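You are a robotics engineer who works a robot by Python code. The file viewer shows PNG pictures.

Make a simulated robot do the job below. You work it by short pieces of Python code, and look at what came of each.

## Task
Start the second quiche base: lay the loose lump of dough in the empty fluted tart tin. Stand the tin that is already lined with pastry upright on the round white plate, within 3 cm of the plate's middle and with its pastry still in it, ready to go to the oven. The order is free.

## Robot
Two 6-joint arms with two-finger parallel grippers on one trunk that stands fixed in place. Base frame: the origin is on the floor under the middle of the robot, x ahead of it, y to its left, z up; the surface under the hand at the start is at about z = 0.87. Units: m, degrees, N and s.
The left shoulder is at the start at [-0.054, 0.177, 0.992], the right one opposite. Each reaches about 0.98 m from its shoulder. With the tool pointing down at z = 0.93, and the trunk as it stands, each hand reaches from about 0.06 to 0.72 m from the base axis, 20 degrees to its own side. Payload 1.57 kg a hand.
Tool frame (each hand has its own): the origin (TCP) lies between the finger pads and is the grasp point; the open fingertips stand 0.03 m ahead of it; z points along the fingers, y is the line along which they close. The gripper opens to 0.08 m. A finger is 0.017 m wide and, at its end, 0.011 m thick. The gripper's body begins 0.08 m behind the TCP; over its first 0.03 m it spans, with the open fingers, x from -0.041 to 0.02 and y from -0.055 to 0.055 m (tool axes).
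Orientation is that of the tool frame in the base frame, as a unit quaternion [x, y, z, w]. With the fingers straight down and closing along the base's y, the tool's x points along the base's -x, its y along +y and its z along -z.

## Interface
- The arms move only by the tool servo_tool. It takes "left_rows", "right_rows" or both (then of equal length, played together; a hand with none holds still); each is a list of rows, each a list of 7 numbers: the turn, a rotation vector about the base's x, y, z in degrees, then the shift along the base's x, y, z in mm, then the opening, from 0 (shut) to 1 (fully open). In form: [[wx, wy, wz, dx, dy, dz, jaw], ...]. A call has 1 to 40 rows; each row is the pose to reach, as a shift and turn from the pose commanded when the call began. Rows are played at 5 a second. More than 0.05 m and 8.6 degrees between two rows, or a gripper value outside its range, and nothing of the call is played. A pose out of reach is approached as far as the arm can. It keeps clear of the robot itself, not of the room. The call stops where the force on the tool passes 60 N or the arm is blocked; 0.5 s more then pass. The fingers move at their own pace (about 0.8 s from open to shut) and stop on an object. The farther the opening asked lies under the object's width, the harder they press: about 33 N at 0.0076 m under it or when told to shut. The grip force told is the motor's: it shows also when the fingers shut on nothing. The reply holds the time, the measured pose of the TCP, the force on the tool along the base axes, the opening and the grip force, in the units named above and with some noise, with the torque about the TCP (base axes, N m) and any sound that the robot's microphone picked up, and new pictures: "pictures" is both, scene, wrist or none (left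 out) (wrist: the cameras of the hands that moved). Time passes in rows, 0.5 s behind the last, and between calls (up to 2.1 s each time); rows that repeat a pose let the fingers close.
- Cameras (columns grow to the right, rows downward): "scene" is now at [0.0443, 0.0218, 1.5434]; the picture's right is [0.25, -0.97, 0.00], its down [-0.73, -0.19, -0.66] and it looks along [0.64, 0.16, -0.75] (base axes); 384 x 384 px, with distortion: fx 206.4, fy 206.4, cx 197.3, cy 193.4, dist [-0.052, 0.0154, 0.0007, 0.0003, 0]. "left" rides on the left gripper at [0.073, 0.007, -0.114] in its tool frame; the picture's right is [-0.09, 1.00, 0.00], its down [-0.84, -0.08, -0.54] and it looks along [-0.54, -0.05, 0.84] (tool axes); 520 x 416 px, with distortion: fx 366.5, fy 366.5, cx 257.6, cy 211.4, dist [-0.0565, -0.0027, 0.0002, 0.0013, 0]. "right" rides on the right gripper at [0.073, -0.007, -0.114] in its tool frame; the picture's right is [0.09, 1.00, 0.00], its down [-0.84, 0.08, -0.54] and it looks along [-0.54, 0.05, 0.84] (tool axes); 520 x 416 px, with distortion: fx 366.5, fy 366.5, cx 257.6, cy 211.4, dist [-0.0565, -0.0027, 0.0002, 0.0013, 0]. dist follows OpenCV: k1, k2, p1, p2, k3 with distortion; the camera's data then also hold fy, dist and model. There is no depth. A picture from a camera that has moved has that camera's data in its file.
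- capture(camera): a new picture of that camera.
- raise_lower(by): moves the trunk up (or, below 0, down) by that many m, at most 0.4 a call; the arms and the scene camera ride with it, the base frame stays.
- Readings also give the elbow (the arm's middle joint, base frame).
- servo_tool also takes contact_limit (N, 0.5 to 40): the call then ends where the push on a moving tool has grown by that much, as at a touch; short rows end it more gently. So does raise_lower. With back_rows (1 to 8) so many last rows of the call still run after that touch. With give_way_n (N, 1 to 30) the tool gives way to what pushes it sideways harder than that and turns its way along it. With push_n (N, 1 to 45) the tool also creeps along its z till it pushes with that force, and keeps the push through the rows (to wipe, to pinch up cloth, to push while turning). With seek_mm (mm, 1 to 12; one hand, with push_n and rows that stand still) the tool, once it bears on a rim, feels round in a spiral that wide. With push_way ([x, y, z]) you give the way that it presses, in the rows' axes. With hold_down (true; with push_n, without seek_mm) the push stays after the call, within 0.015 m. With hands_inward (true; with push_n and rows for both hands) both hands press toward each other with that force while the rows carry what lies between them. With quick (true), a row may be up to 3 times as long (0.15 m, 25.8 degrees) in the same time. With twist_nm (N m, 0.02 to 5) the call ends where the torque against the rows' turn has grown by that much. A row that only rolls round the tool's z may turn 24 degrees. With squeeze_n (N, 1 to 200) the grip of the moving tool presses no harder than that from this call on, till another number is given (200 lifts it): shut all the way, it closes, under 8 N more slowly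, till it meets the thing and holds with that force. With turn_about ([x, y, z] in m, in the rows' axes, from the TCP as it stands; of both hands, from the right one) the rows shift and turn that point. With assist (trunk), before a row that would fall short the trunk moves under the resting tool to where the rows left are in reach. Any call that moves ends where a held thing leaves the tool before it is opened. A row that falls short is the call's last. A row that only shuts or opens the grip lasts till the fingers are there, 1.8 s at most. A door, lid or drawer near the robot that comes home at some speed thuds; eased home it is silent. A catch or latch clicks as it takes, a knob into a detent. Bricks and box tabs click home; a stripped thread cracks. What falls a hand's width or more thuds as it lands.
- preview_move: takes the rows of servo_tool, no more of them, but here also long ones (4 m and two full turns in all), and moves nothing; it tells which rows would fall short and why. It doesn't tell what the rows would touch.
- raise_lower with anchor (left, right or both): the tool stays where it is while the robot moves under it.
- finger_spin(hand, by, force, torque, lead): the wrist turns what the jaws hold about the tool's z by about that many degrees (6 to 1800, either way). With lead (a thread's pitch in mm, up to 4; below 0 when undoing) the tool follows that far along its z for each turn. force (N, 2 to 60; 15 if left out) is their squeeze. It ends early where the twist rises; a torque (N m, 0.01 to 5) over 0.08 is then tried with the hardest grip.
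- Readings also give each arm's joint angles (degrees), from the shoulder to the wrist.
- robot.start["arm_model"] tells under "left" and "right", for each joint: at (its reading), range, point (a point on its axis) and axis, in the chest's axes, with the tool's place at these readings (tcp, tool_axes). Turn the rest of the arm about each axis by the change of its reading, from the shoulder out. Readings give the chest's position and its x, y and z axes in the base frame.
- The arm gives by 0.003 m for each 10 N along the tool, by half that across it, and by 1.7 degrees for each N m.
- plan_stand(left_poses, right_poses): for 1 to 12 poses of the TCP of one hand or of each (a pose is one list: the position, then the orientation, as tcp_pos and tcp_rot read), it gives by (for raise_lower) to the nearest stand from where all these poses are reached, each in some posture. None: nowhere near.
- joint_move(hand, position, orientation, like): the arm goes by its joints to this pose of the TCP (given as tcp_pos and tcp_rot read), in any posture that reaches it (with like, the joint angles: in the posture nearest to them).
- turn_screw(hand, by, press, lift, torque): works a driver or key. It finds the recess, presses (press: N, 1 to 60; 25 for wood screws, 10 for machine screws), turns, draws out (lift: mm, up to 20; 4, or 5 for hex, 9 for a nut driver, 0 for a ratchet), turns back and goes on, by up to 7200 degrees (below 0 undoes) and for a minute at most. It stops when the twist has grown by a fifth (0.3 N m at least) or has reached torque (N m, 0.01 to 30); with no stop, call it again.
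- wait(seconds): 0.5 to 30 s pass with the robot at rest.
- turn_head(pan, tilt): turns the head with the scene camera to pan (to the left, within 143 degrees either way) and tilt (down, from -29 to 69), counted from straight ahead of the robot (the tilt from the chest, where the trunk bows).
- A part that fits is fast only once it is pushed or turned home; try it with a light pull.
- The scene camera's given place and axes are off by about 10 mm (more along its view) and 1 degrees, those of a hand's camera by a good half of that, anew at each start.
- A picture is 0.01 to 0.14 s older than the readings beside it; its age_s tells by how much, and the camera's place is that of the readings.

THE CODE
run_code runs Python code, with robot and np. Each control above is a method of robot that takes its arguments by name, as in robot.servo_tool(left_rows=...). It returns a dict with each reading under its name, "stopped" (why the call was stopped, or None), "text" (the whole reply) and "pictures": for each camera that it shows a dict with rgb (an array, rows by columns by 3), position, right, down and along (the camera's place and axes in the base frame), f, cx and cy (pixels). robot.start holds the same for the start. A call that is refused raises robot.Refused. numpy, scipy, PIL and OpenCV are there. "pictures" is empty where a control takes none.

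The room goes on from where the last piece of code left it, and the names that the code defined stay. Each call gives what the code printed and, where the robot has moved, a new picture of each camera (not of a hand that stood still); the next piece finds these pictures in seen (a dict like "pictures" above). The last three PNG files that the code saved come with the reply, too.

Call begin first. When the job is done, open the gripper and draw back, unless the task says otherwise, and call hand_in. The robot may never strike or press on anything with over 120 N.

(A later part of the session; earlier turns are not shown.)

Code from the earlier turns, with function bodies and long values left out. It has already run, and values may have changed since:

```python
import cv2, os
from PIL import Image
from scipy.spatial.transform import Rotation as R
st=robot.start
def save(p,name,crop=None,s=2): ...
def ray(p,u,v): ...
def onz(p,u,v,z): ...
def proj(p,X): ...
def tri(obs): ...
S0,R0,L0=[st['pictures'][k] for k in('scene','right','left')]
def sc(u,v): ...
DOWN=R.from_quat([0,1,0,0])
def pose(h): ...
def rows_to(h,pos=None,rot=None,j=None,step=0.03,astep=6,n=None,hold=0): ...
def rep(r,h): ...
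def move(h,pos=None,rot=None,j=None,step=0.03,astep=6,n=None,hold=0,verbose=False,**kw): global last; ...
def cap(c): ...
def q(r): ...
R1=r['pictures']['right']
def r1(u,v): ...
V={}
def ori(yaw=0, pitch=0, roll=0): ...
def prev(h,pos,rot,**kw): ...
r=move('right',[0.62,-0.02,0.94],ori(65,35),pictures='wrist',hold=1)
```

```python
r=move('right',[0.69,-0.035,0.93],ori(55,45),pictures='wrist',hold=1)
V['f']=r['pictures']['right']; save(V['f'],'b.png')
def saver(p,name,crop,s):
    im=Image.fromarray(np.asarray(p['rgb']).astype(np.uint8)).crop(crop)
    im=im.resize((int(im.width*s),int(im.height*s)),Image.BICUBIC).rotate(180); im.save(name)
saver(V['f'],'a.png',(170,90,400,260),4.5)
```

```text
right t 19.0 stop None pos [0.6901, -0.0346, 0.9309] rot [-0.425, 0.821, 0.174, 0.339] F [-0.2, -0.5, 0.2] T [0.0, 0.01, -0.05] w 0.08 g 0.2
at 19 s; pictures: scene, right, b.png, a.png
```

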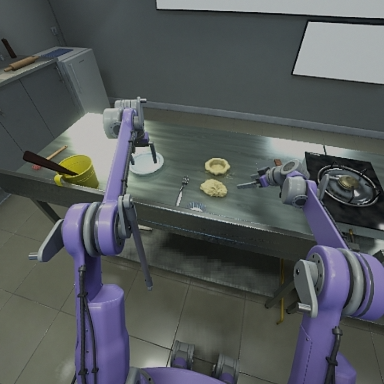

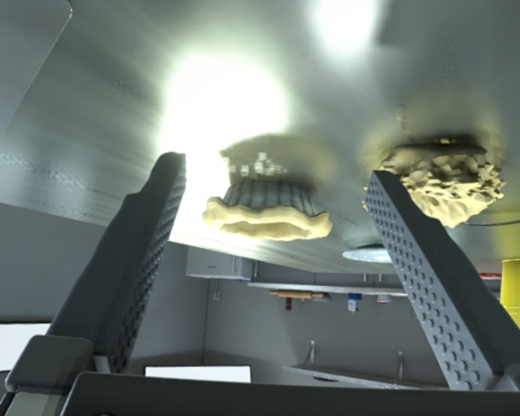

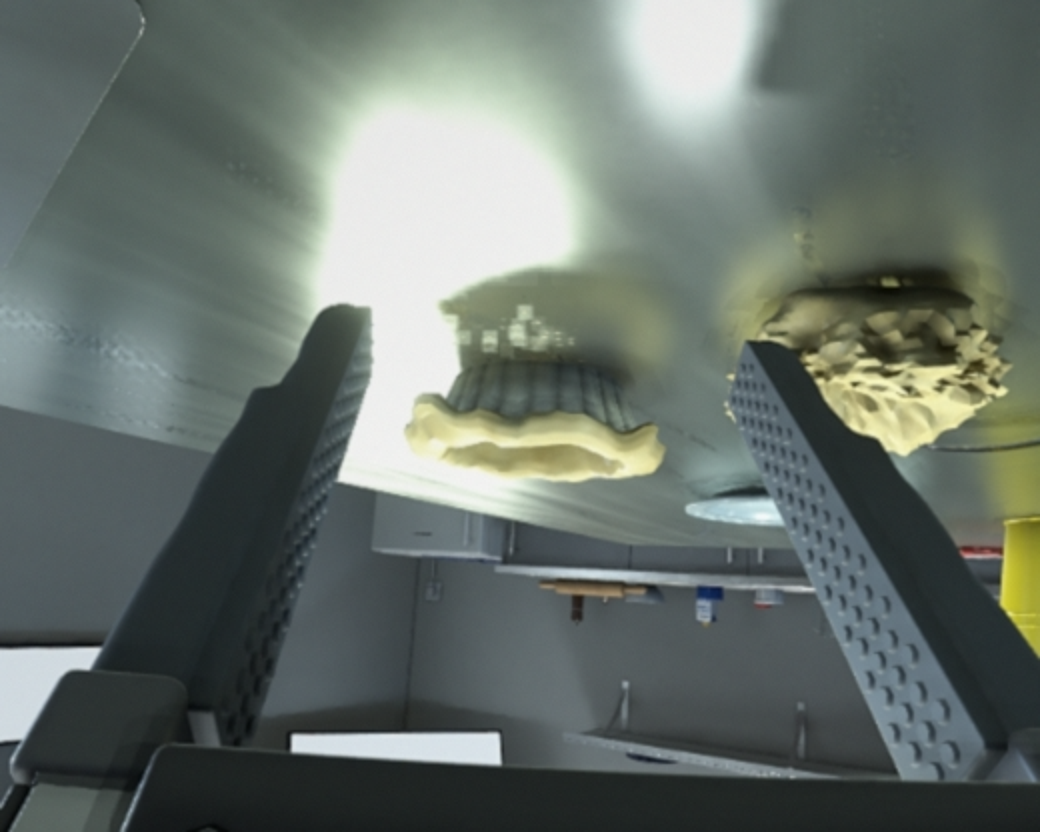

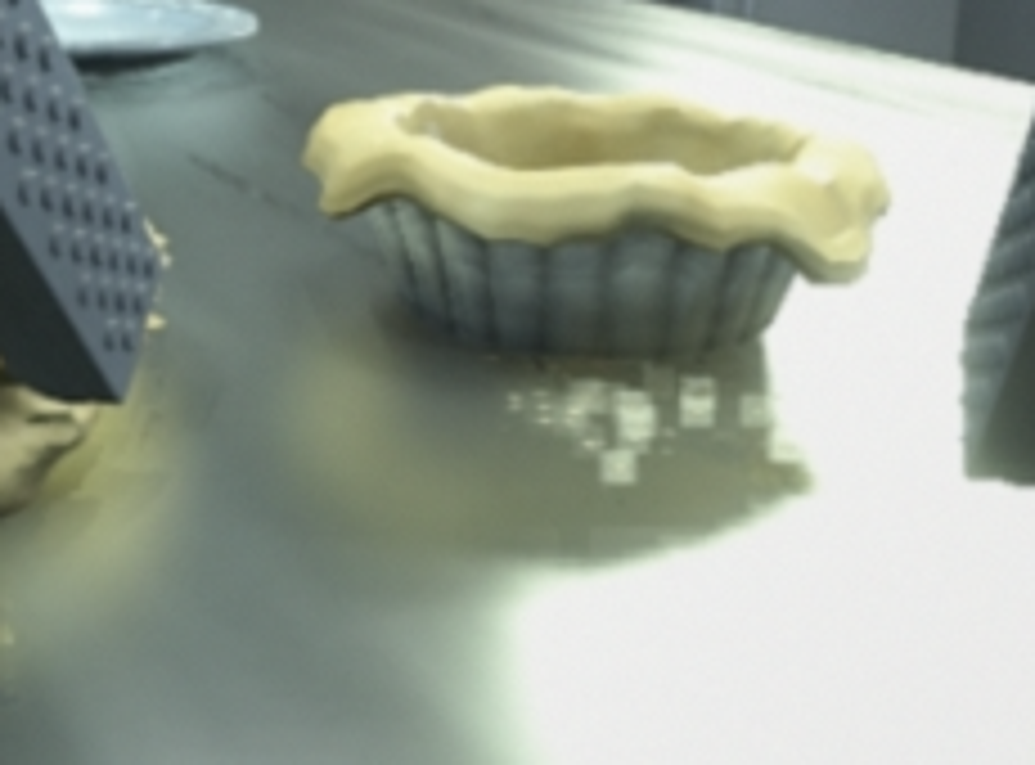

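```python
V['R1']=R1
polys={
'a':[(341,480),(357,455),(375,438),(420,420),(470,413),(520,425),(560,445),(597,460),(600,490),(575,528),(560,552),(530,571),(490,572),(435,566),(400,543),(360,513)],
'b':[(331,379),(350,358),(375,330),(440,305),(505,292),(570,308),(610,330),(660,348),(673,368),(674,405),(640,450),(630,478),(600,500),(570,513),(530,515),(455,500),(400,468),(352,425)],
'c':[(226,150),(245,110),(270,68),(360,28),(420,18),(465,4),(520,18),(580,35),(630,72),(680,80),(697,100),(695,160),(642,210),(630,240),(560,278),(507,284),(410,275),(320,232),(265,195)],
'd':[(362,497),(385,472),(405,452),(465,435),(520,424),(570,432),(620,462),(660,476),(673,495),(675,530),(646,570),(635,605),(590,635),(545,640),(460,622),(415,588),(378,540)],
'R1':[(480,335),(485,312),(505,292),(555,281),(605,280),(640,295),(665,320),(692,338),(699,355),(696,377),(665,405),(655,422),(630,436),(605,441),(560,433),(530,418),(500,390),(484,355)],
'e':[(466,420),(475,390),(485,360),(505,335),(540,328),(600,330),(645,335),(662,360),(685,385),(704,410),(700,440),(660,480),(635,496),(580,497),(530,489),(490,470),(470,450)],
'f':[(725,410),(725,375),(762,330),(785,298),(820,286),(900,286),(965,293),(985,325),(1010,368),(1005,395),(965,422),(935,440),(905,456),(870,445),(790,440)],
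}
def hull(polys,lo,hi,res=0.0015,tol=2):
    g=np.mgrid[lo[0]:hi[0]:res,lo[1]:hi[1]:res,lo[2]:hi[2]:res].reshape(3,-1).T
    for k,pl in polys.items():
        m=np.zeros((832,1040),np.uint8); cv2.fillPoly(m,[np.array(pl,np.int32)],1)
        m=cv2.dilate(m,np.ones((2*tol+1,2*tol+1),np.uint8))
        uv=np.round(proj(V[k],g)*2+0.5).astype(int)
        ins=(uv[:,0]>=0)&(uv[:,0]<1040)&(uv[:,1]>=0)&(uv[:,1]<832)
        ok=np.ones(len(g),bool); ok[ins]=m[uv[ins,1],uv[ins,0]]>0
        g=g[ok]
    return g
H=hull(polys,(0.58,0.03,0.868),(0.72,0.2,0.95))
print(H.min(0),H.max(0),H.mean(0))
for z in np.arange(0.868,0.94,0.006):
    s=H[np.abs(H[:,2]-z)<0.0005]
    if len(s)<3: continue
    ws=[(np.ptp(s[:,:2]@[np.cos(a),np.sin(a)]),np.degrees(a)) for a in np.radians(np.arange(-90,90,5))]
    print(round(z,3),s.min(0)[:2],s.max(0)[:2],'min',np.round(min(ws),3),'max',np.round(max(ws),3))
# height map
im=np.full((1000,1000,3),255,np.uint8)
for p_ in H[np.argsort(H[:,2])]:
    c=cv2.applyColorMap(np.uint8([[np.clip((p_[2]-0.87)/0.06*255,0,255)]]),cv2.COLORMAP_JET)[0,0][::-1]
    u=int((0.21-p_[1])*5000);v=int((0.75-p_[0])*5000)
    cv2.rectangle(im,(u-4,v-4),(u+4,v+4),tuple(int(x) for x in c),-1)
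for i in range(0,1000,100):
    cv2.line(im,(i,0),(i,999),(0,0,0),1);cv2.line(im,(0,i),(999,i),(0,0,0),1)
    cv2.putText(im,'%.2f'%(0.21-i/5000),(i+2,15),0,0.5,(0,0,0));cv2.putText(im,'%.2f'%(0.75-i/5000),(2,i-3),0,0.5,(0,0,0))
Image.fromarray(im).save('a.png')
def t2(*a): return tri([(V[k],u/2-.25,v/2-.25) for k,u,v in a])
print('lump tip',t2(('a',341,480),('b',331,379),('c',226,150),('d',362,497)))
print('lump hole',t2(('a',470,490),('b',505,392),('c',468,162),('d',518,510),('R1',596,348)))
print('flour',t2(('b',388,575),('d',401,709),('c',343,330),('R1',456,475)))
print('pastry tip',t2(('a',429,693),('b',443,672),('c',414,420),('R1',479,567)))
```

```text
[0.607  0.0555 0.868 ] [0.706  0.1725 0.9205] [0.6511 0.1108 0.8876]
0.868 [0.6175 0.069 ] [0.706  0.1725] min [  0.065 -30.   ] max [ 0.109 40.   ]
0.874 [0.6145 0.057 ] [0.7045 0.171 ] min [  0.073 -30.   ] max [ 0.116 80.   ]
0.88 [0.6115 0.0555] [0.703 0.171] min [  0.079 -30.   ] max [ 0.117 75.   ]
0.886 [0.61   0.0555] [0.7015 0.1695] min [  0.083 -30.   ] max [ 0.116 75.   ]
0.892 [0.607  0.0555] [0.6955 0.168 ] min [  0.085 -20.   ] max [ 0.113 80.   ]
0.898 [0.607  0.0555] [0.688 0.168] min [  0.078 -15.   ] max [ 0.113 85.   ]
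0.904 [0.61   0.0555] [0.679  0.1515] min [  0.063 -20.   ] max [  0.096 -85.   ]
0.91 [0.6145 0.057 ] [0.6685 0.129 ] min [  0.046 -20.   ] max [ 0.074 80.   ]
0.916 [0.6205 0.0585] [0.6475 0.096 ] min [  0.02 -20.  ] max [ 0.04 70.  ]
lump tip (array([0.6321, 0.0447, 0.8925]), [0.0016, 0.001, 0.0021, 0.0005])
lump hole (array([0.6347, 0.1096, 0.9073]), [0.0009, 0.0015, 0.0043, 0.0022, 0.0063])
flour (array([0.7466, 0.043 , 0.8755]), [0.0018, 0.0024, 0.0047, 0.0052])
pastry tip (array([0.8088, 0.061 , 0.8852]), [0.0018, 0.0017, 0.0041, 0.0074])
at 19 s; pictures: a.png
```

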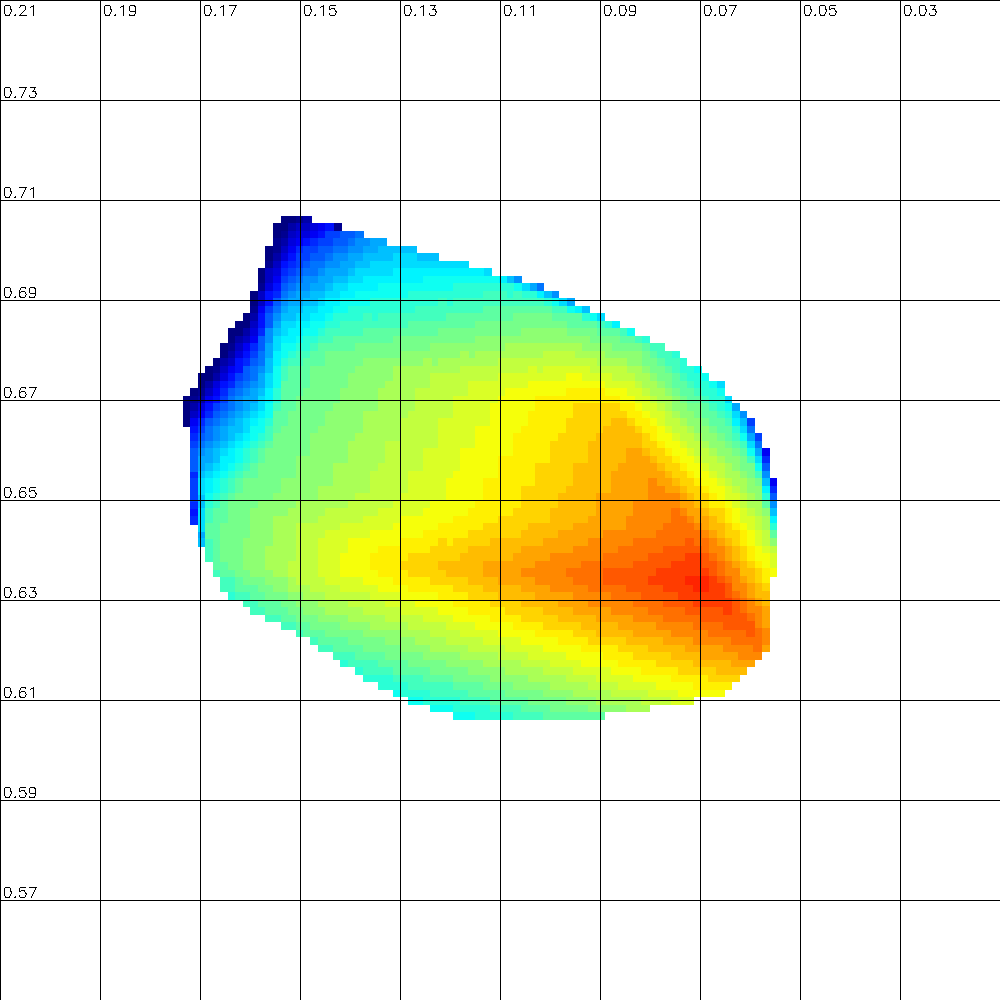

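```python
print(list(V['a'].keys()))
NOM={}
for h in('left','right'):
    p=st['pictures'][h]; P=np.array(st[h+'_tcp_pos']); Rt=R.from_quat(st[h+'_tcp_rot'])
    Rc=R.from_matrix(np.stack([p['right'],p['down'],p['along']],1))
    print(h,Rt.inv().apply(p['position']-P),(Rt.inv()*Rc).as_matrix().T)
    NOM[h]=(Rt.inv().apply(p['position']-P),Rt.inv()*Rc)
    pts=[P+Rt.apply([sx*0.0085,sy*0.04,0.03]) for sy in(-1,1) for sx in(1,-1)]
    print(proj(p,pts)*2+0.5)
def grid(p,name,crop,s):
    im=np.array(Image.fromarray(np.asarray(p['rgb']).astype(np.uint8)).crop(crop).resize((int((crop[2]-crop[0])*s),int((crop[3]-crop[1])*s)),Image.BICUBIC))
    return im
Image.fromarray(np.vstack([np.hstack([grid(V['d'],'',(120,150,180,220),8),grid(V['d'],'',(335,130,395,200),8)]),np.hstack([grid(R0,'',(145,140,205,210),8),grid(R0,'',(350,155,410,225),8)])])).save('a.png')
```

```text
['position', 'right', 'down', 'along', 'f', 'cx', 'cy', 'fy', 'dist', 'model', 'age_s', 'rgb']
left [ 0.0719  0.0083 -0.1151] [[-0.0897  0.996   0.001 ]
 [-0.8363 -0.0748 -0.5431]
 [-0.5408 -0.0496  0.8397]]
[[321.6842 321.4295]
 [338.6065 388.7117]
 [692.5674 290.4645]
 [689.6931 361.1566]]
right [ 0.0734 -0.006  -0.1154] [[ 0.0941  0.9956 -0.0006]
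 [-0.8377  0.0789 -0.5403]
 [-0.5379  0.0513  0.8414]]
[[328.2691 297.1838]
 [331.293  367.0866]
 [696.9334 329.0019]
 [680.4147 395.672 ]]
at 19 s; pictures: a.png
```

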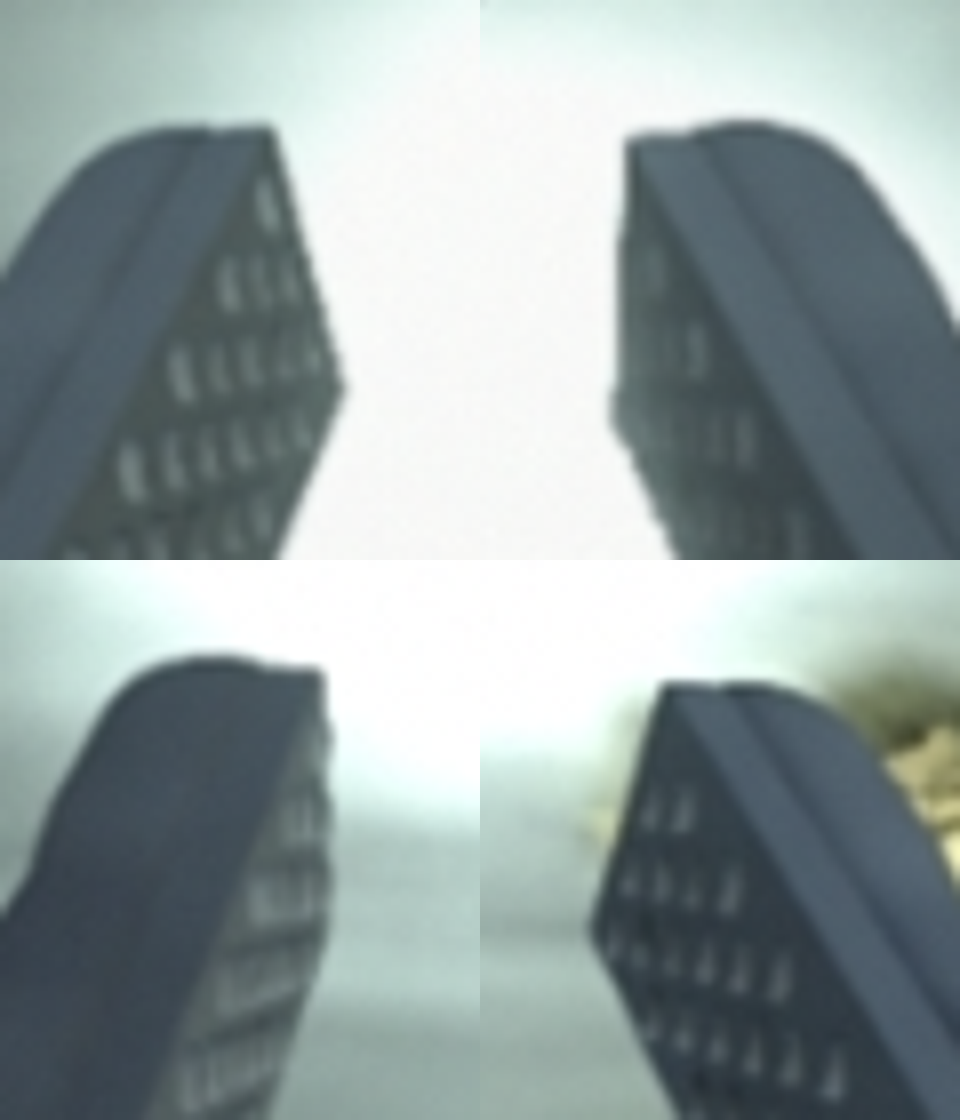

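```python
from scipy.optimize import least_squares
V['L0']=L0;V['R0']=R0
hand={k:'left' for k in['a','b','c','d','p1','L0']}; hand.update({k:'right' for k in['R0','R1','e','f']})
def mount(h):
    s=1 if h=='left' else -1
    Rm=NOM[h][1].as_matrix()
    return dict(position=np.array([0.073,0.007*s,-0.114]),right=Rm[:,0],down=Rm[:,1],along=Rm[:,2],f=366.5,fy=366.5,cx=257.6,cy=211.4,dist=L0['dist'])
def corr(p,d):
    M=np.stack([p['right'],p['down'],p['along']],1)
    M2=M@R.from_rotvec(d[3:6]).as_matrix()
    o=dict(p); o['position']=np.array(p['position'])+M@d[:3]; o['right'],o['down'],o['along']=M2.T
    return o
feats={
'tip':[('a',341,480),('b',331,379),('c',226,150),('d',362,497)],
'hole':[('a',470,496),('b',503,400),('c',466,175),('d',517,517),('R1',594,352)],
'spot':[('b',445,407),('c',390,177),('d',461,526),('R1',554,355)],
't1':[('a',730,545),('c',876,236),('p1',7,257),('L0',329,545),('R0',986,496)],
't2':[('a',744,545),('c',892,234),('p1',26,259),('L0',338,544),('R0',995,497)],
't4':[('a',771,545),('c',931,230),('p1',61,264),('L0',357,542),('R0',1013,498)],
'fend':[('a',763,212),('d',856,181),('R1',886,148),('L0',270,303)],
'flour':[('b',388,575),('d',401,709),('c',343,330),('R1',456,475),('a',385,615),('R0',684,516)],
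'flour2':[('b',398,630),('d',407,772),('R1',449,522),('a',392,657),('R0',670,556)],
'scr':[('R1',80,461),('R0',338,505)],
'ptip':[('R1',479,567),('R0',698,600),('b',443,672),('a',429,693),('c',414,420)],
'ltop':[('f',905,456),('e',625,497)],
}
del feats['ltop']
fing={'left':[(308.5,332),(326.5,397),(707,294),(703,362)],'right':[(370.5,308),(372,373),(746,341.5),(727.5,403)]}
names=list(feats)
X0=[t2(*feats[n])[0] for n in names]
def resid(x):
    D={'left':x[:6],'right':x[6:12]}; tz,hw,ho=x[12:15]; out=[]
    for h in D:
        pts=[[sx*hw,sy*ho,tz] for sy in(-1,1) for sx in(1,-1)]
        out+=list(((proj(corr(mount(h),D[h]),pts)*2+.5)-np.array(fing[h])).ravel()/1.5)
        out+=list(D[h][:3]/0.005)+list(D[h][3:]/0.01)
    out+=[(tz-0.03)/0.003,(hw-0.0085)/0.001,(ho-0.04)/0.0005]
    for i,n in enumerate(names):
        for k,u,v in feats[n]:
            out+=list((proj(corr(V[k],D[hand[k]]),x[15+3*i:18+3*i])[0]*2+.5-[u,v])/2.5)
    return np.array(out)
sol=least_squares(resid,np.r_[np.zeros(12),0.03,0.0085,0.04,np.ravel(X0)],loss='soft_l1',x_scale=0.01)
x=sol.x; print(x[:6],x[6:12],x[12:15],np.sqrt(np.mean(sol.fun**2)))
for i,n in enumerate(names): print(n,x[15+3*i:18+3*i])
print(np.round(sol.fun,1))
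CAL={'left':x[:6].copy(),'right':x[6:12].copy()}
VR=dict(V)
V={k:corr(p,CAL[hand[k]]) for k,p in VR.items()}
def showhull(H,x0=0.75,y0=0.21,name='a.png'):
    print(H.min(0),H.max(0),H.mean(0))
    for z in np.arange(0.868,0.94,0.006):
        s=H[np.abs(H[:,2]-z)<0.0005]
        if len(s)<3: continue
        ws=[(np.ptp(s[:,:2]@[np.cos(a),np.sin(a)]),np.degrees(a)) for a in np.radians(np.arange(-90,90,5))]
        print(round(z,3),s.min(0)[:2],s.max(0)[:2],'min',np.round(min(ws),3),'max',np.round(max(ws),3))
    im=np.full((1000,1000,3),255,np.uint8)
    for p_ in H[np.argsort(H[:,2])]:
        c=cv2.applyColorMap(np.uint8([[np.clip((p_[2]-0.87)/0.06*255,0,255)]]),cv2.COLORMAP_JET)[0,0][::-1]
        u=int((y0-p_[1])*5000);v=int((x0-p_[0])*5000)
        cv2.rectangle(im,(u-4,v-4),(u+4,v+4),tuple(int(x) for x in c),-1)
    for i in range(0,1000,100):
        cv2.line(im,(i,0),(i,999),(0,0,0),1);cv2.line(im,(0,i),(999,i),(0,0,0),1)
        cv2.putText(im,'%.2f'%(y0-i/5000),(i+2,15),0,0.5,(0,0,0));cv2.putText(im,'%.2f'%(x0-i/5000),(2,i-3),0,0.5,(0,0,0))
    Image.fromarray(im).save(name)
H=hull(polys,(0.58,0.03,0.868),(0.72,0.2,0.95)); showhull(H)
```

```text
[ 0.0003 -0.0006  0.008  -0.0056  0.0043  0.01  ] [-0.0105  0.0008 -0.0001  0.0084  0.0098  0.0016] [0.0278 0.0078 0.0402] 0.7401755318466836
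tip [0.6301 0.0499 0.8975]
hole [0.6404 0.1087 0.9045]
spot [0.6461 0.0876 0.8967]
t1 [0.7061 0.2394 0.8826]
t2 [0.7064 0.2456 0.8822]
t4 [0.7054 0.2586 0.883 ]
fend [0.5322 0.2425 0.8705]
flour [0.7504 0.0427 0.8701]
flour2 [0.7856 0.0402 0.8728]
scr [ 0.7571 -0.1911  0.875 ]
ptip [0.8085 0.0611 0.8839]
[ 0.2 -0.5  0.  -0.5 -0.3  0.4  0.2  0.8  0.1 -0.1  1.6 -0.6  0.4  1.
  0.2  0.2 -0.6  0.3 -0.2 -0.4  0.3 -0.3 -2.1  0.2 -0.   0.8  1.   0.2
 -0.7 -0.7  0.4 -0.8  0.1 -0.4 -1.5  0.2  0.1  0.9  0.8 -1.1  0.3 -0.4
 -1.7 -0.  -0.1  1.1  1.   0.4  0.4 -0.  -1.4 -0.2  0.5  2.5  1.  -0.8
 -0.9  1.4  0.7 -0.8  0.  -0.2 -0.7  1.  -0.2  0.2  0.2  0.4  0.2 -0.2
  0.  -0.4 -0.2  1.1 -0.1 -0.2 -0.  -0.2 -0.8 -0.   0.4 -0.2  0.   0.8
  0.1  0.1 -0.1 -1.3 -0.3  0.1  0.4  1.6  0.6 -0.1 -0.7 -0.1 -1.4  1.2
 -0.1 -0.5  0.3  0.7  0.7 -0.6  0.  -0.4  0.3 -0.7 -1.   0.9 -0.1  0.7
  0.3 -0.6  0.6 -0.3  0.6 -0.   0.1  0.  -0.2  0.4 -1.7 -1.7 -2.6  0.3
  0.5  0.   0.8  0.2  0.3]
[0.6115 0.0495 0.868 ] [0.712  0.1725 0.919 ] [0.6553 0.1084 0.8864]
0.868 [0.619 0.063] [0.712  0.1725] min [  0.073 -30.   ] max [ 0.11 85.  ]
0.874 [0.616  0.0525] [0.7105 0.171 ] min [  0.08 -30.  ] max [ 0.119 85.   ]
0.88 [0.613  0.0495] [0.7075 0.171 ] min [  0.085 -25.   ] max [ 0.124 80.   ]
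0.886 [0.6115 0.0495] [0.706  0.1695] min [  0.089 -20.   ] max [ 0.123 75.   ]
0.892 [0.6115 0.0495] [0.7015 0.168 ] min [  0.088 -20.   ] max [ 0.121 80.   ]
0.898 [0.613 0.051] [0.6925 0.1635] min [  0.074 -20.   ] max [ 0.114 80.   ]
0.904 [0.616 0.054] [0.6835 0.144 ] min [  0.057 -20.   ] max [ 0.092 80.   ]
0.91 [0.6205 0.057 ] [0.6715 0.123 ] min [  0.04 -20.  ] max [ 0.069 70.   ]
0.916 [0.631 0.063] [0.6475 0.09  ] min [  0.012 -20.   ] max [ 0.029 70.   ]
at 19 s; pictures: a.png
```

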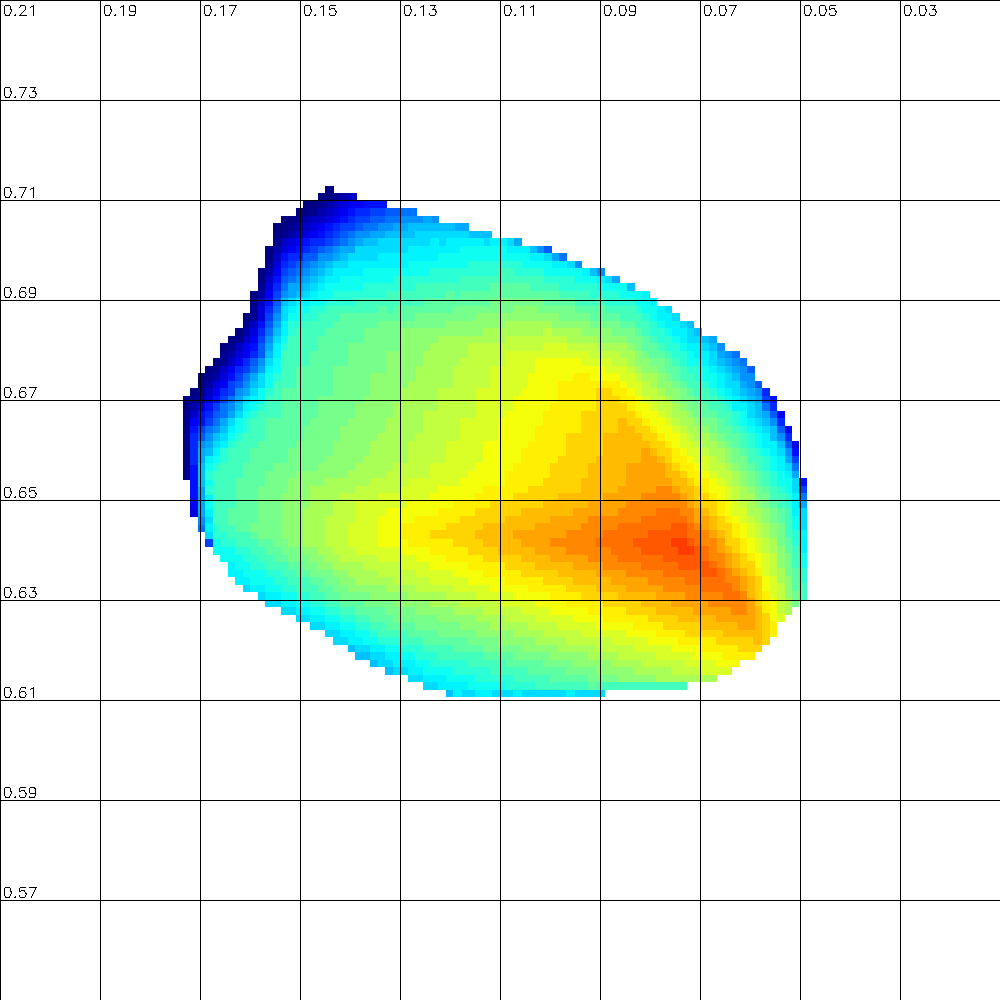

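```python
def view(k,h,r=None):
    p=(r['pictures'][h] if r is not None else cap(h)); VR[k]=p; hand[k]=h; V[k]=corr(p,CAL[h]); return V[k]
move('right',[0.62,-0.10,1.06],ori(40,30))
move('right',[0.48,-0.20,1.13],ori(0,0))
prev('left',[0.64,0.14,1.0],ori(-110,0))
r=move('left',[0.64,0.14,1.0],ori(-110,0),pictures='wrist',hold=1)
save(view('g','left',r),'a.png')
r=move('left',[0.635,0.09,0.99],ori(-110,-20),pictures='wrist',hold=1)
save(view('h','left',r),'b.png')
print(r['text'])
```

```text
right t 20.7 stop None pos [0.6208, -0.0991, 1.0592] rot [-0.33, 0.908, 0.091, 0.24] F [-0.7, 0.1, 0.4] T [0.01, 0.01, 0.02] w 0.08 g 0.1
right t 22.9 stop None pos [0.4795, -0.1992, 1.1296] rot [0.001, 1.0, 0.001, -0.001] F [0.1, 0.4, 0.1] T [0.02, 0.02, -0.01] w 0.08 g 0.2
every row is in reach
left t 27.8 stop None pos [0.6398, 0.1399, 0.9988] rot [0.818, 0.576, -0.002, -0.002] F [-0.3, -0.2, -0.5] T [-0.02, -0.01, -0.02] w 0.0796 g 0.0
left t 29.2 stop None pos [0.6347, 0.0915, 0.9896] rot [0.805, 0.567, 0.145, -0.099] F [1.5, -0.3, -0.6] T [-0.02, -0.01, -0.01] w 0.0796 g 0.1
clock: 29.2
left_tcp_pos: [0.6347, 0.0915, 0.9896]
left_tcp_rot: [0.805, 0.567, 0.145, -0.099]
left_contact_force: [1.5, -0.3, -0.6]
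left_wrist_torque: [-0.02, -0.01, -0.01]
left_grip_width: 0.0796
left_grasp_force: 0.1
left_joint angles: [-14.1, 42.9, 0.0, 81.9, -22.4, 80.4, -92.3]
left_elbow: [0.2038, 0.1199, 1.2092]
right_tcp_pos: [0.4799, -0.1988, 1.1295]
right_tcp_rot: [0.001, 1.0, 0.001, -0.001]
right_contact_force: [0.1, 0.0, -0.6]
right_wrist_torque: [0.01, 0.0, 0.0]
right_grip_width: 0.08
right_grasp_force: 0.0
right_joint angles: [2.7, 13.1, 0.0, 72.4, 0.5, 82.1, -2.6]
right_elbow: [0.0687, -0.1785, 1.3114]
left joints allow a turn about the tool's z of: [80.0, -260.0]
trunk travel left (down, up): [-0.275, 0.053]
chest position: [-0.0828, -0.0002, 0.9967]
chest axes: [[0.9899, -0.0001, -0.1419], [0.0, 1.0, -0.0003], [0.1419, 0.0003, 0.9899]]
head pan, tilt: [14.3, 48.7]
at 29 s; pictures: scene, right, left, a.png, b.png
```

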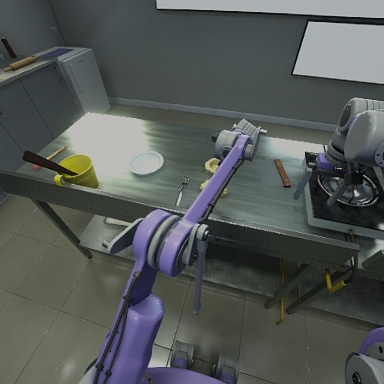

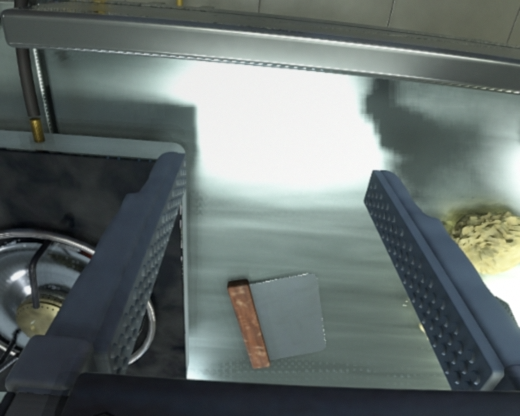

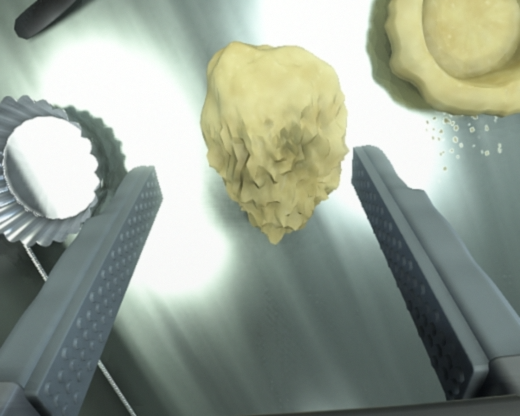

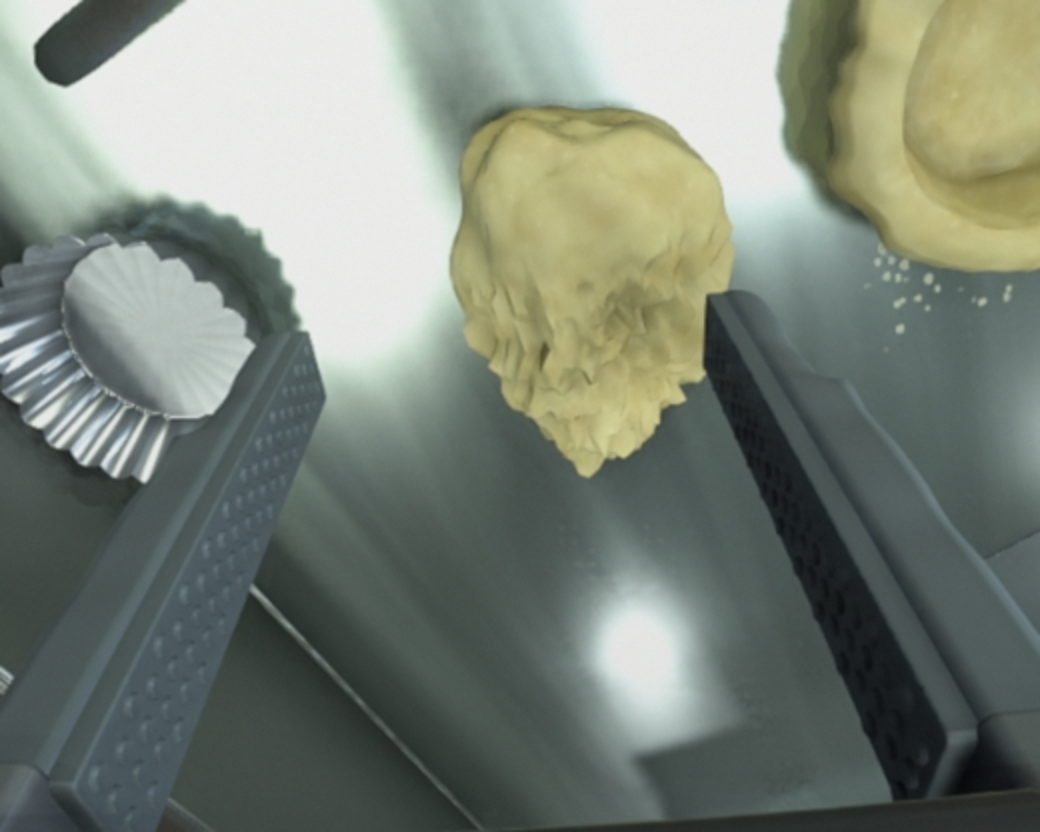

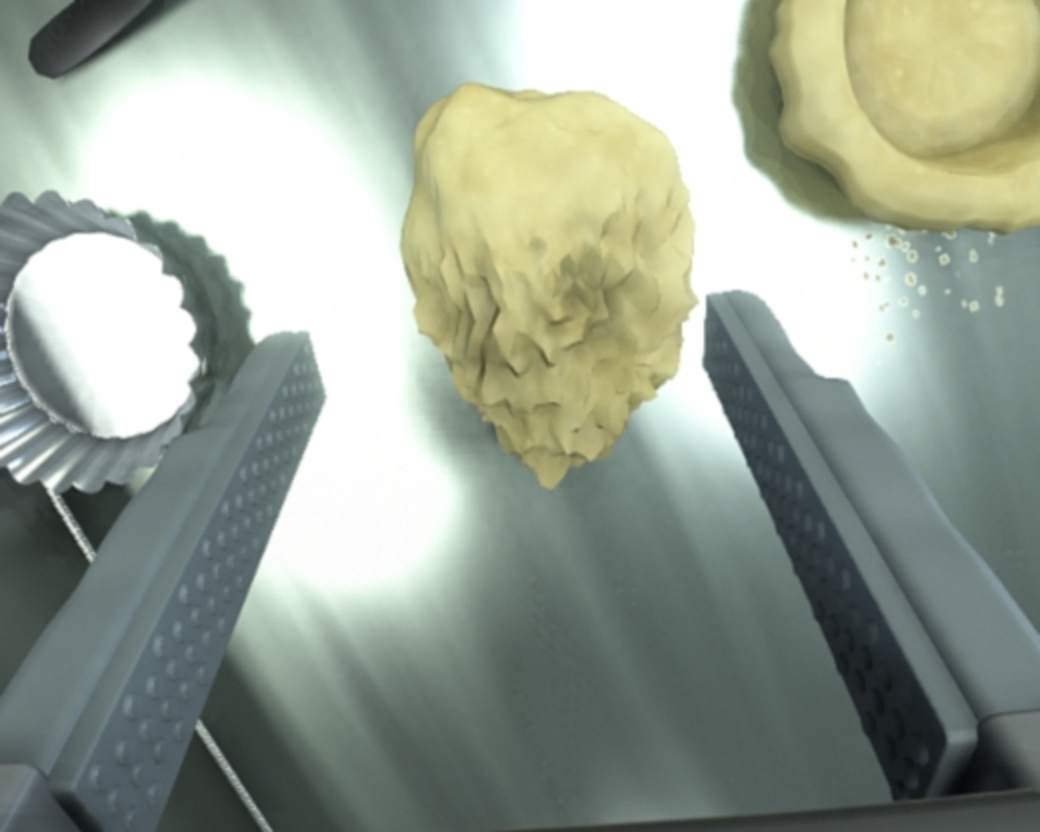

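```python
polys['g']=[(515,110),(560,106),(625,109),(665,122),(718,178),(733,245),(730,290),(705,380),(686,400),(660,425),(630,456),(587,478),(560,452),(510,405),(467,342),(451,275),(462,205),(462,160),(480,128)]
polys['h']=[(465,83),(545,92),(595,91),(660,130),(680,165),(694,230),(697,303),(683,325),(677,372),(653,398),(605,457),(550,490),(500,448),(480,410),(460,395),(419,332),(402,245),(414,190),(415,135),(432,105)]
feats['tip']+= [('g',587,477),('h',549,489)]
feats['flour']+=[('g',900,329),('h',890,337)]
feats['spot']+=[('g',585,385)][:0]
feats['fend']+=[('g',40,70),('h',33,62)][:0]
X0=[t2(*feats[n])[0] for n in names]
Vc=V; V=VR
sol=least_squares(resid,np.r_[CAL['left'],CAL['right'],0.028,0.008,0.04,np.ravel(X0)],loss='soft_l1',x_scale=0.01)
x=sol.x; print(x[:6],x[6:12],x[12:15],np.sqrt(np.mean(sol.fun**2)))
for i,n in enumerate(names): print(n,x[15+3*i:18+3*i])
CAL={'left':x[:6].copy(),'right':x[6:12].copy()}
V={k:corr(p,CAL[hand[k]]) for k,p in VR.items()}
H=hull(polys,(0.58,0.03,0.868),(0.72,0.2,0.95),tol=1); showhull(H)
def o2(k,u,v,z): return onz(V[k],u/2-.25,v/2-.25,z)
for k in 'gh':
  for z in (0.885,0.895):
    P=np.array([o2(k,u,v,z)[:2] for u,v in polys[k]])
    ws=[(np.ptp(P@[np.cos(a),np.sin(a)]),np.degrees(a)) for a in np.radians(np.arange(-90,90,2))]
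    print(k,z,min(ws),max(ws))
def circ(obs,z0=0.9):
    def f(x):
        return np.array([np.linalg.norm(o2(k,u,v,x[2])[:2]-x[:2])-x[3] for k,u,v in obs])
    P=np.array([o2(k,u,v,z0) for k,u,v in obs])
    s=least_squares(f,[*P.mean(0)[:2],z0,0.04]); return s.x,np.sqrt(np.mean(s.fun**2))
print('empty rim',circ([('d',477,132),('d',479,97),('d',769,117),('d',764,152),('d',625,272),('d',592,269),('d',524,237),('d',728,228),('d',753,42),('d',512,20),('a',420,165),('a',678,180),('a',552,307),('a',464,279),('a',640,270),('b',628,117),('b',505,72),('b',756,62),('g',143,482),('g',50,443),('g',253,345),('g',105,233),('g',28,249),('g',215,287),('h',90,493),('h',48,191),('h',198,360),('h',180,281),('R1',735,187),('R1',854,48),('R1',636,97)]))
print('empty floor',circ([('d',515,135),('d',715,130),('d',615,233),('d',615,30),('a',455,165),('a',636,165),('a',547,257),('b',622,63),('g',64,310),('g',110,395),('g',190,419),('h',7,330),('h',110,437),('h',85,233),('R1',652,75),('R1',807,60),('R1',725,152)]))
print('plate',circ([('p1',386,420),('p1',580,565),('p1',460,535),('p1',720,525),('p1',610,264),('p1',470,305),('L0',546,565),('L0',660,652),('L0',680,461),('L0',760,622),('L0',590,492),('e',494,594),('e',708,598),('e',600,615)]))
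```

```text
[ 0.001  -0.002   0.0083 -0.0042  0.0004  0.0086] [-0.0105 -0.0006  0.0001  0.0096  0.009   0.0018] [0.0311 0.0079 0.0409] 0.7823359165803506
tip [0.6267 0.0509 0.8996]
hole [0.6389 0.1085 0.9038]
spot [0.6448 0.0875 0.8958]
t1 [0.7046 0.2384 0.8816]
t2 [0.705  0.2447 0.8811]
t4 [0.7041 0.2577 0.8818]
fend [0.5305 0.2417 0.8702]
flour [0.7485 0.042  0.8695]
flour2 [0.7843 0.0396 0.8716]
scr [ 0.7555 -0.1917  0.874 ]
ptip [0.8072 0.0605 0.8825]
[0.6115 0.0495 0.868 ] [0.7045 0.1695 0.916 ] [0.654  0.1071 0.8854]
0.868 [0.6175 0.06  ] [0.703 0.168] min [  0.074 -30.   ] max [  0.109 -85.   ]
0.874 [0.6145 0.051 ] [0.703 0.168] min [  0.081 -25.   ] max [  0.118 -85.   ]
0.88 [0.6115 0.0495] [0.703  0.1695] min [  0.087 -25.   ] max [ 0.122 80.   ]
0.886 [0.6115 0.0495] [0.7015 0.168 ] min [  0.088 -15.   ] max [ 0.121 80.   ]
0.892 [0.613  0.0495] [0.6985 0.1665] min [  0.083 -25.   ] max [ 0.119 80.   ]
0.898 [0.616 0.051] [0.6895 0.156 ] min [  0.068 -20.   ] max [ 0.107 75.   ]
0.904 [0.6205 0.0555] [0.679  0.1365] min [  0.05 -20.  ] max [ 0.083 75.   ]
0.91 [0.6265 0.06  ] [0.6625 0.1125] min [  0.03 -20.  ] max [ 0.054 75.   ]
0.916 [0.637 0.069] [0.643 0.081] min [  0.005 -20.   ] max [ 0.013 70.   ]
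g 0.885 (np.float64(0.08980879824313126), np.float64(-16.0)) (np.float64(0.13491663915116953), np.float64(76.0))
g 0.895 (np.float64(0.08577939776772237), np.float64(-16.0)) (np.float64(0.12886341073066923), np.float64(76.0))
h 0.885 (np.float64(0.08841600203537492), np.float64(-16.0)) (np.float64(0.12759900058246998), np.float64(76.0))
h 0.895 (np.float64(0.08455643351841391), np.float64(-16.0)) (np.float64(0.12202900110153031), np.float64(76.0))
empty rim (array([0.5057, 0.1549, 0.8978, 0.0472]), np.float64(0.0010146911848895501))
empty floor (array([0.5064, 0.1545, 0.8716, 0.0354]), np.float64(0.0007361226034570986))
plate (array([0.7435, 0.4727, 0.8845, 0.0896]), np.float64(0.0013730721331141568))
at 29 s; pictures: a.png
```

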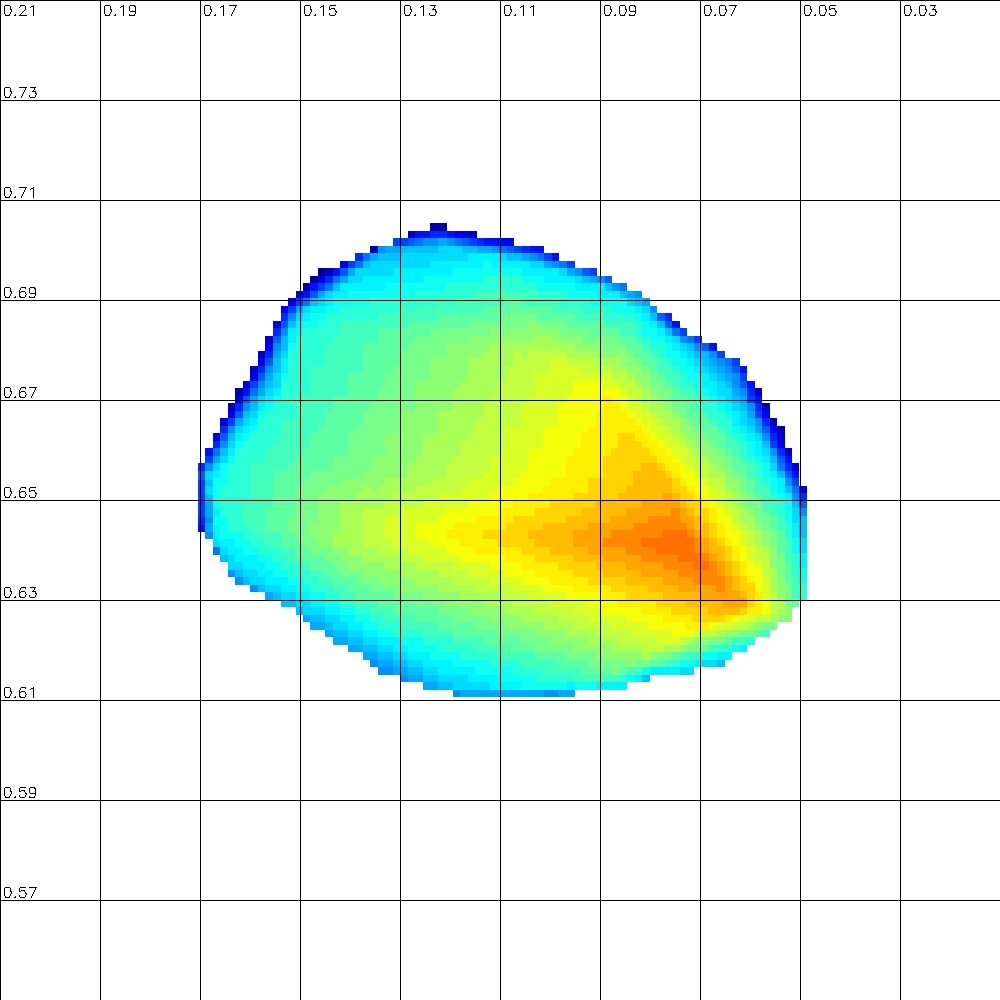

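```python
print('base line',[o2(k,u,v,0.871)[:2] for k,u,v in [('d',0,70),('d',480,0),('h',52,490),('h',270,830),('g',252,587),('g',480,830)]])
for z in (0.94,0.95,0.96,0.97,0.98):
    print(z,[round(o2(k,u,v,z)[0],4) for k,u,v in [('a',0,138),('a',520,72),('a',1030,28),('L0',200,232),('L0',800,168),('R0',600,40)]], round(onz(*sc(500,515),z)[0],4))
for yawc in (-10,-16,-22):
  a=np.radians(yawc); cdir=np.array([np.cos(a),np.sin(a)]); ldir=np.array([-np.sin(a),np.cos(a)])
  c0=np.array([0.655,0.108]); s=(H[:,:2]-c0)@ldir; t=(H[:,:2]-c0)@cdir
  print('closing dir',yawc)
  for s0 in np.arange(-0.055,0.06,0.005):
    m=np.abs(s-s0)<0.0012
    if m.sum(): print('  %.3f  %.4f %.4f w %.4f'%(s0,t[m].min(),t[m].max(),np.ptp(t[m])))
# point triangulation on the edge of the narrow end
for n,o in dict(near1=[('g',467,342),('h',419,332)],near2=[('g',510,405),('h',466,398)],far1=[('g',686,400),('h',653,398)],far2=[('g',703,380),('h',677,372)],far3=[('g',630,456),('h',605,457)],bigc=[('g',515,122),('h',465,84)]).items():
    print(n,t2(*o))
saver(V['e'],'a.png',(215,140,375,270),6)
saver(V['c'],'b.png',(100,0,360,150),4)
```

```text
base line [array([ 0.4582, -0.0679]), array([0.4579, 0.1112]), array([0.458 , 0.1158]), array([ 0.459 , -0.0441]), array([0.4589, 0.0365]), array([ 0.4561, -0.1981])]
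0.94 [np.float64(0.4594), np.float64(0.4601), np.float64(0.46), np.float64(0.4668), np.float64(0.4655), np.float64(0.4602)] 0.4696
0.95 [np.float64(0.4582), np.float64(0.4588), np.float64(0.4587), np.float64(0.464), np.float64(0.4627), np.float64(0.4596)] 0.4626
0.96 [np.float64(0.4569), np.float64(0.4575), np.float64(0.4575), np.float64(0.4612), np.float64(0.4599), np.float64(0.4589)] 0.4555
0.97 [np.float64(0.4557), np.float64(0.4563), np.float64(0.4562), np.float64(0.4583), np.float64(0.4571), np.float64(0.4583)] 0.4485
0.98 [np.float64(0.4545), np.float64(0.455), np.float64(0.455), np.float64(0.4555), np.float64(0.4543), np.float64(0.4577)] 0.4414
closing dir -10
  -0.055  -0.0224 0.0141 w 0.0365
  -0.050  -0.0279 0.0195 w 0.0474
  -0.045  -0.0302 0.0261 w 0.0562
  -0.040  -0.0327 0.0300 w 0.0626
  -0.035  -0.0335 0.0321 w 0.0656
  -0.030  -0.0375 0.0341 w 0.0715
  -0.025  -0.0382 0.0365 w 0.0747
  -0.020  -0.0408 0.0399 w 0.0806
  -0.015  -0.0415 0.0408 w 0.0824
  -0.010  -0.0426 0.0427 w 0.0853
  -0.005  -0.0434 0.0434 w 0.0868
  -0.000  -0.0441 0.0441 w 0.0883
  0.005  -0.0437 0.0448 w 0.0885
  0.010  -0.0442 0.0455 w 0.0898
  0.015  -0.0423 0.0460 w 0.0883
  0.020  -0.0416 0.0452 w 0.0868
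  0.025  -0.0394 0.0444 w 0.0839
  0.030  -0.0373 0.0419 w 0.0792
  0.035  -0.0351 0.0396 w 0.0747
  0.040  -0.0329 0.0356 w 0.0686
  0.045  -0.0308 0.0334 w 0.0641
  0.050  -0.0301 0.0264 w 0.0565
  0.055  -0.0249 0.0118 w 0.0368
closing dir -16
  -0.055  -0.0203 0.0172 w 0.0375
  -0.050  -0.0249 0.0235 w 0.0484
  -0.045  -0.0280 0.0270 w 0.0550
  -0.040  -0.0292 0.0330 w 0.0622
  -0.035  -0.0323 0.0336 w 0.0659
  -0.030  -0.0354 0.0353 w 0.0707
  -0.025  -0.0367 0.0369 w 0.0736
  -0.020  -0.0397 0.0385 w 0.0783
  -0.015  -0.0410 0.0416 w 0.0826
  -0.010  -0.0426 0.0418 w 0.0845
  -0.005  -0.0439 0.0435 w 0.0874
  -0.000  -0.0437 0.0437 w 0.0874
  0.005  -0.0449 0.0439 w 0.0888
  0.010  -0.0447 0.0441 w 0.0888
  0.015  -0.0435 0.0443 w 0.0878
  0.020  -0.0418 0.0441 w 0.0859
  0.025  -0.0412 0.0428 w 0.0841
  0.030  -0.0396 0.0416 w 0.0812
  0.035  -0.0365 0.0385 w 0.0750
  0.040  -0.0363 0.0340 w 0.0703
  0.045  -0.0351 0.0294 w 0.0645
  0.050  -0.0316 0.0249 w 0.0565
  0.055  -0.0281 0.0094 w 0.0375
closing dir -22
  -0.055  -0.0171 0.0191 w 0.0362
  -0.050  -0.0207 0.0250 w 0.0457
  -0.045  -0.0244 0.0294 w 0.0538
  -0.040  -0.0280 0.0338 w 0.0618
  -0.035  -0.0316 0.0369 w 0.0685
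  -0.030  -0.0333 0.0380 w 0.0713
  -0.025  -0.0370 0.0391 w 0.0760
  -0.020  -0.0392 0.0402 w 0.0794
  -0.015  -0.0409 0.0413 w 0.0822
  -0.010  -0.0431 0.0429 w 0.0861
  -0.005  -0.0434 0.0426 w 0.0861
  -0.000  -0.0451 0.0437 w 0.0889
  0.005  -0.0454 0.0434 w 0.0889
  0.010  -0.0457 0.0431 w 0.0889
  0.015  -0.0432 0.0428 w 0.0861
  0.020  -0.0435 0.0426 w 0.0861
  0.025  -0.0424 0.0417 w 0.0841
  0.030  -0.0408 0.0408 w 0.0816
  0.035  -0.0402 0.0378 w 0.0780
  0.040  -0.0400 0.0327 w 0.0727
  0.045  -0.0389 0.0291 w 0.0680
  0.050  -0.0344 0.0235 w 0.0579
  0.055  -0.0300 0.0137 w 0.0437
near1 (array([0.6085, 0.1096, 0.883 ]), [0.0003, 0.0003])
near2 (array([0.6138, 0.0856, 0.8924]), [0.0002, 0.0002])
far1 (array([0.6678, 0.0607, 0.8909]), [0.0015, 0.0015])
far2 (array([0.6766, 0.0652, 0.8903]), [0.0004, 0.0004])
far3 (array([0.645 , 0.0527, 0.8999]), [0.0006, 0.0006])
bigc (array([0.6541, 0.1682, 0.889 ]), [0.0007, 0.0007])
at 29 s; pictures: a.png, b.png
```

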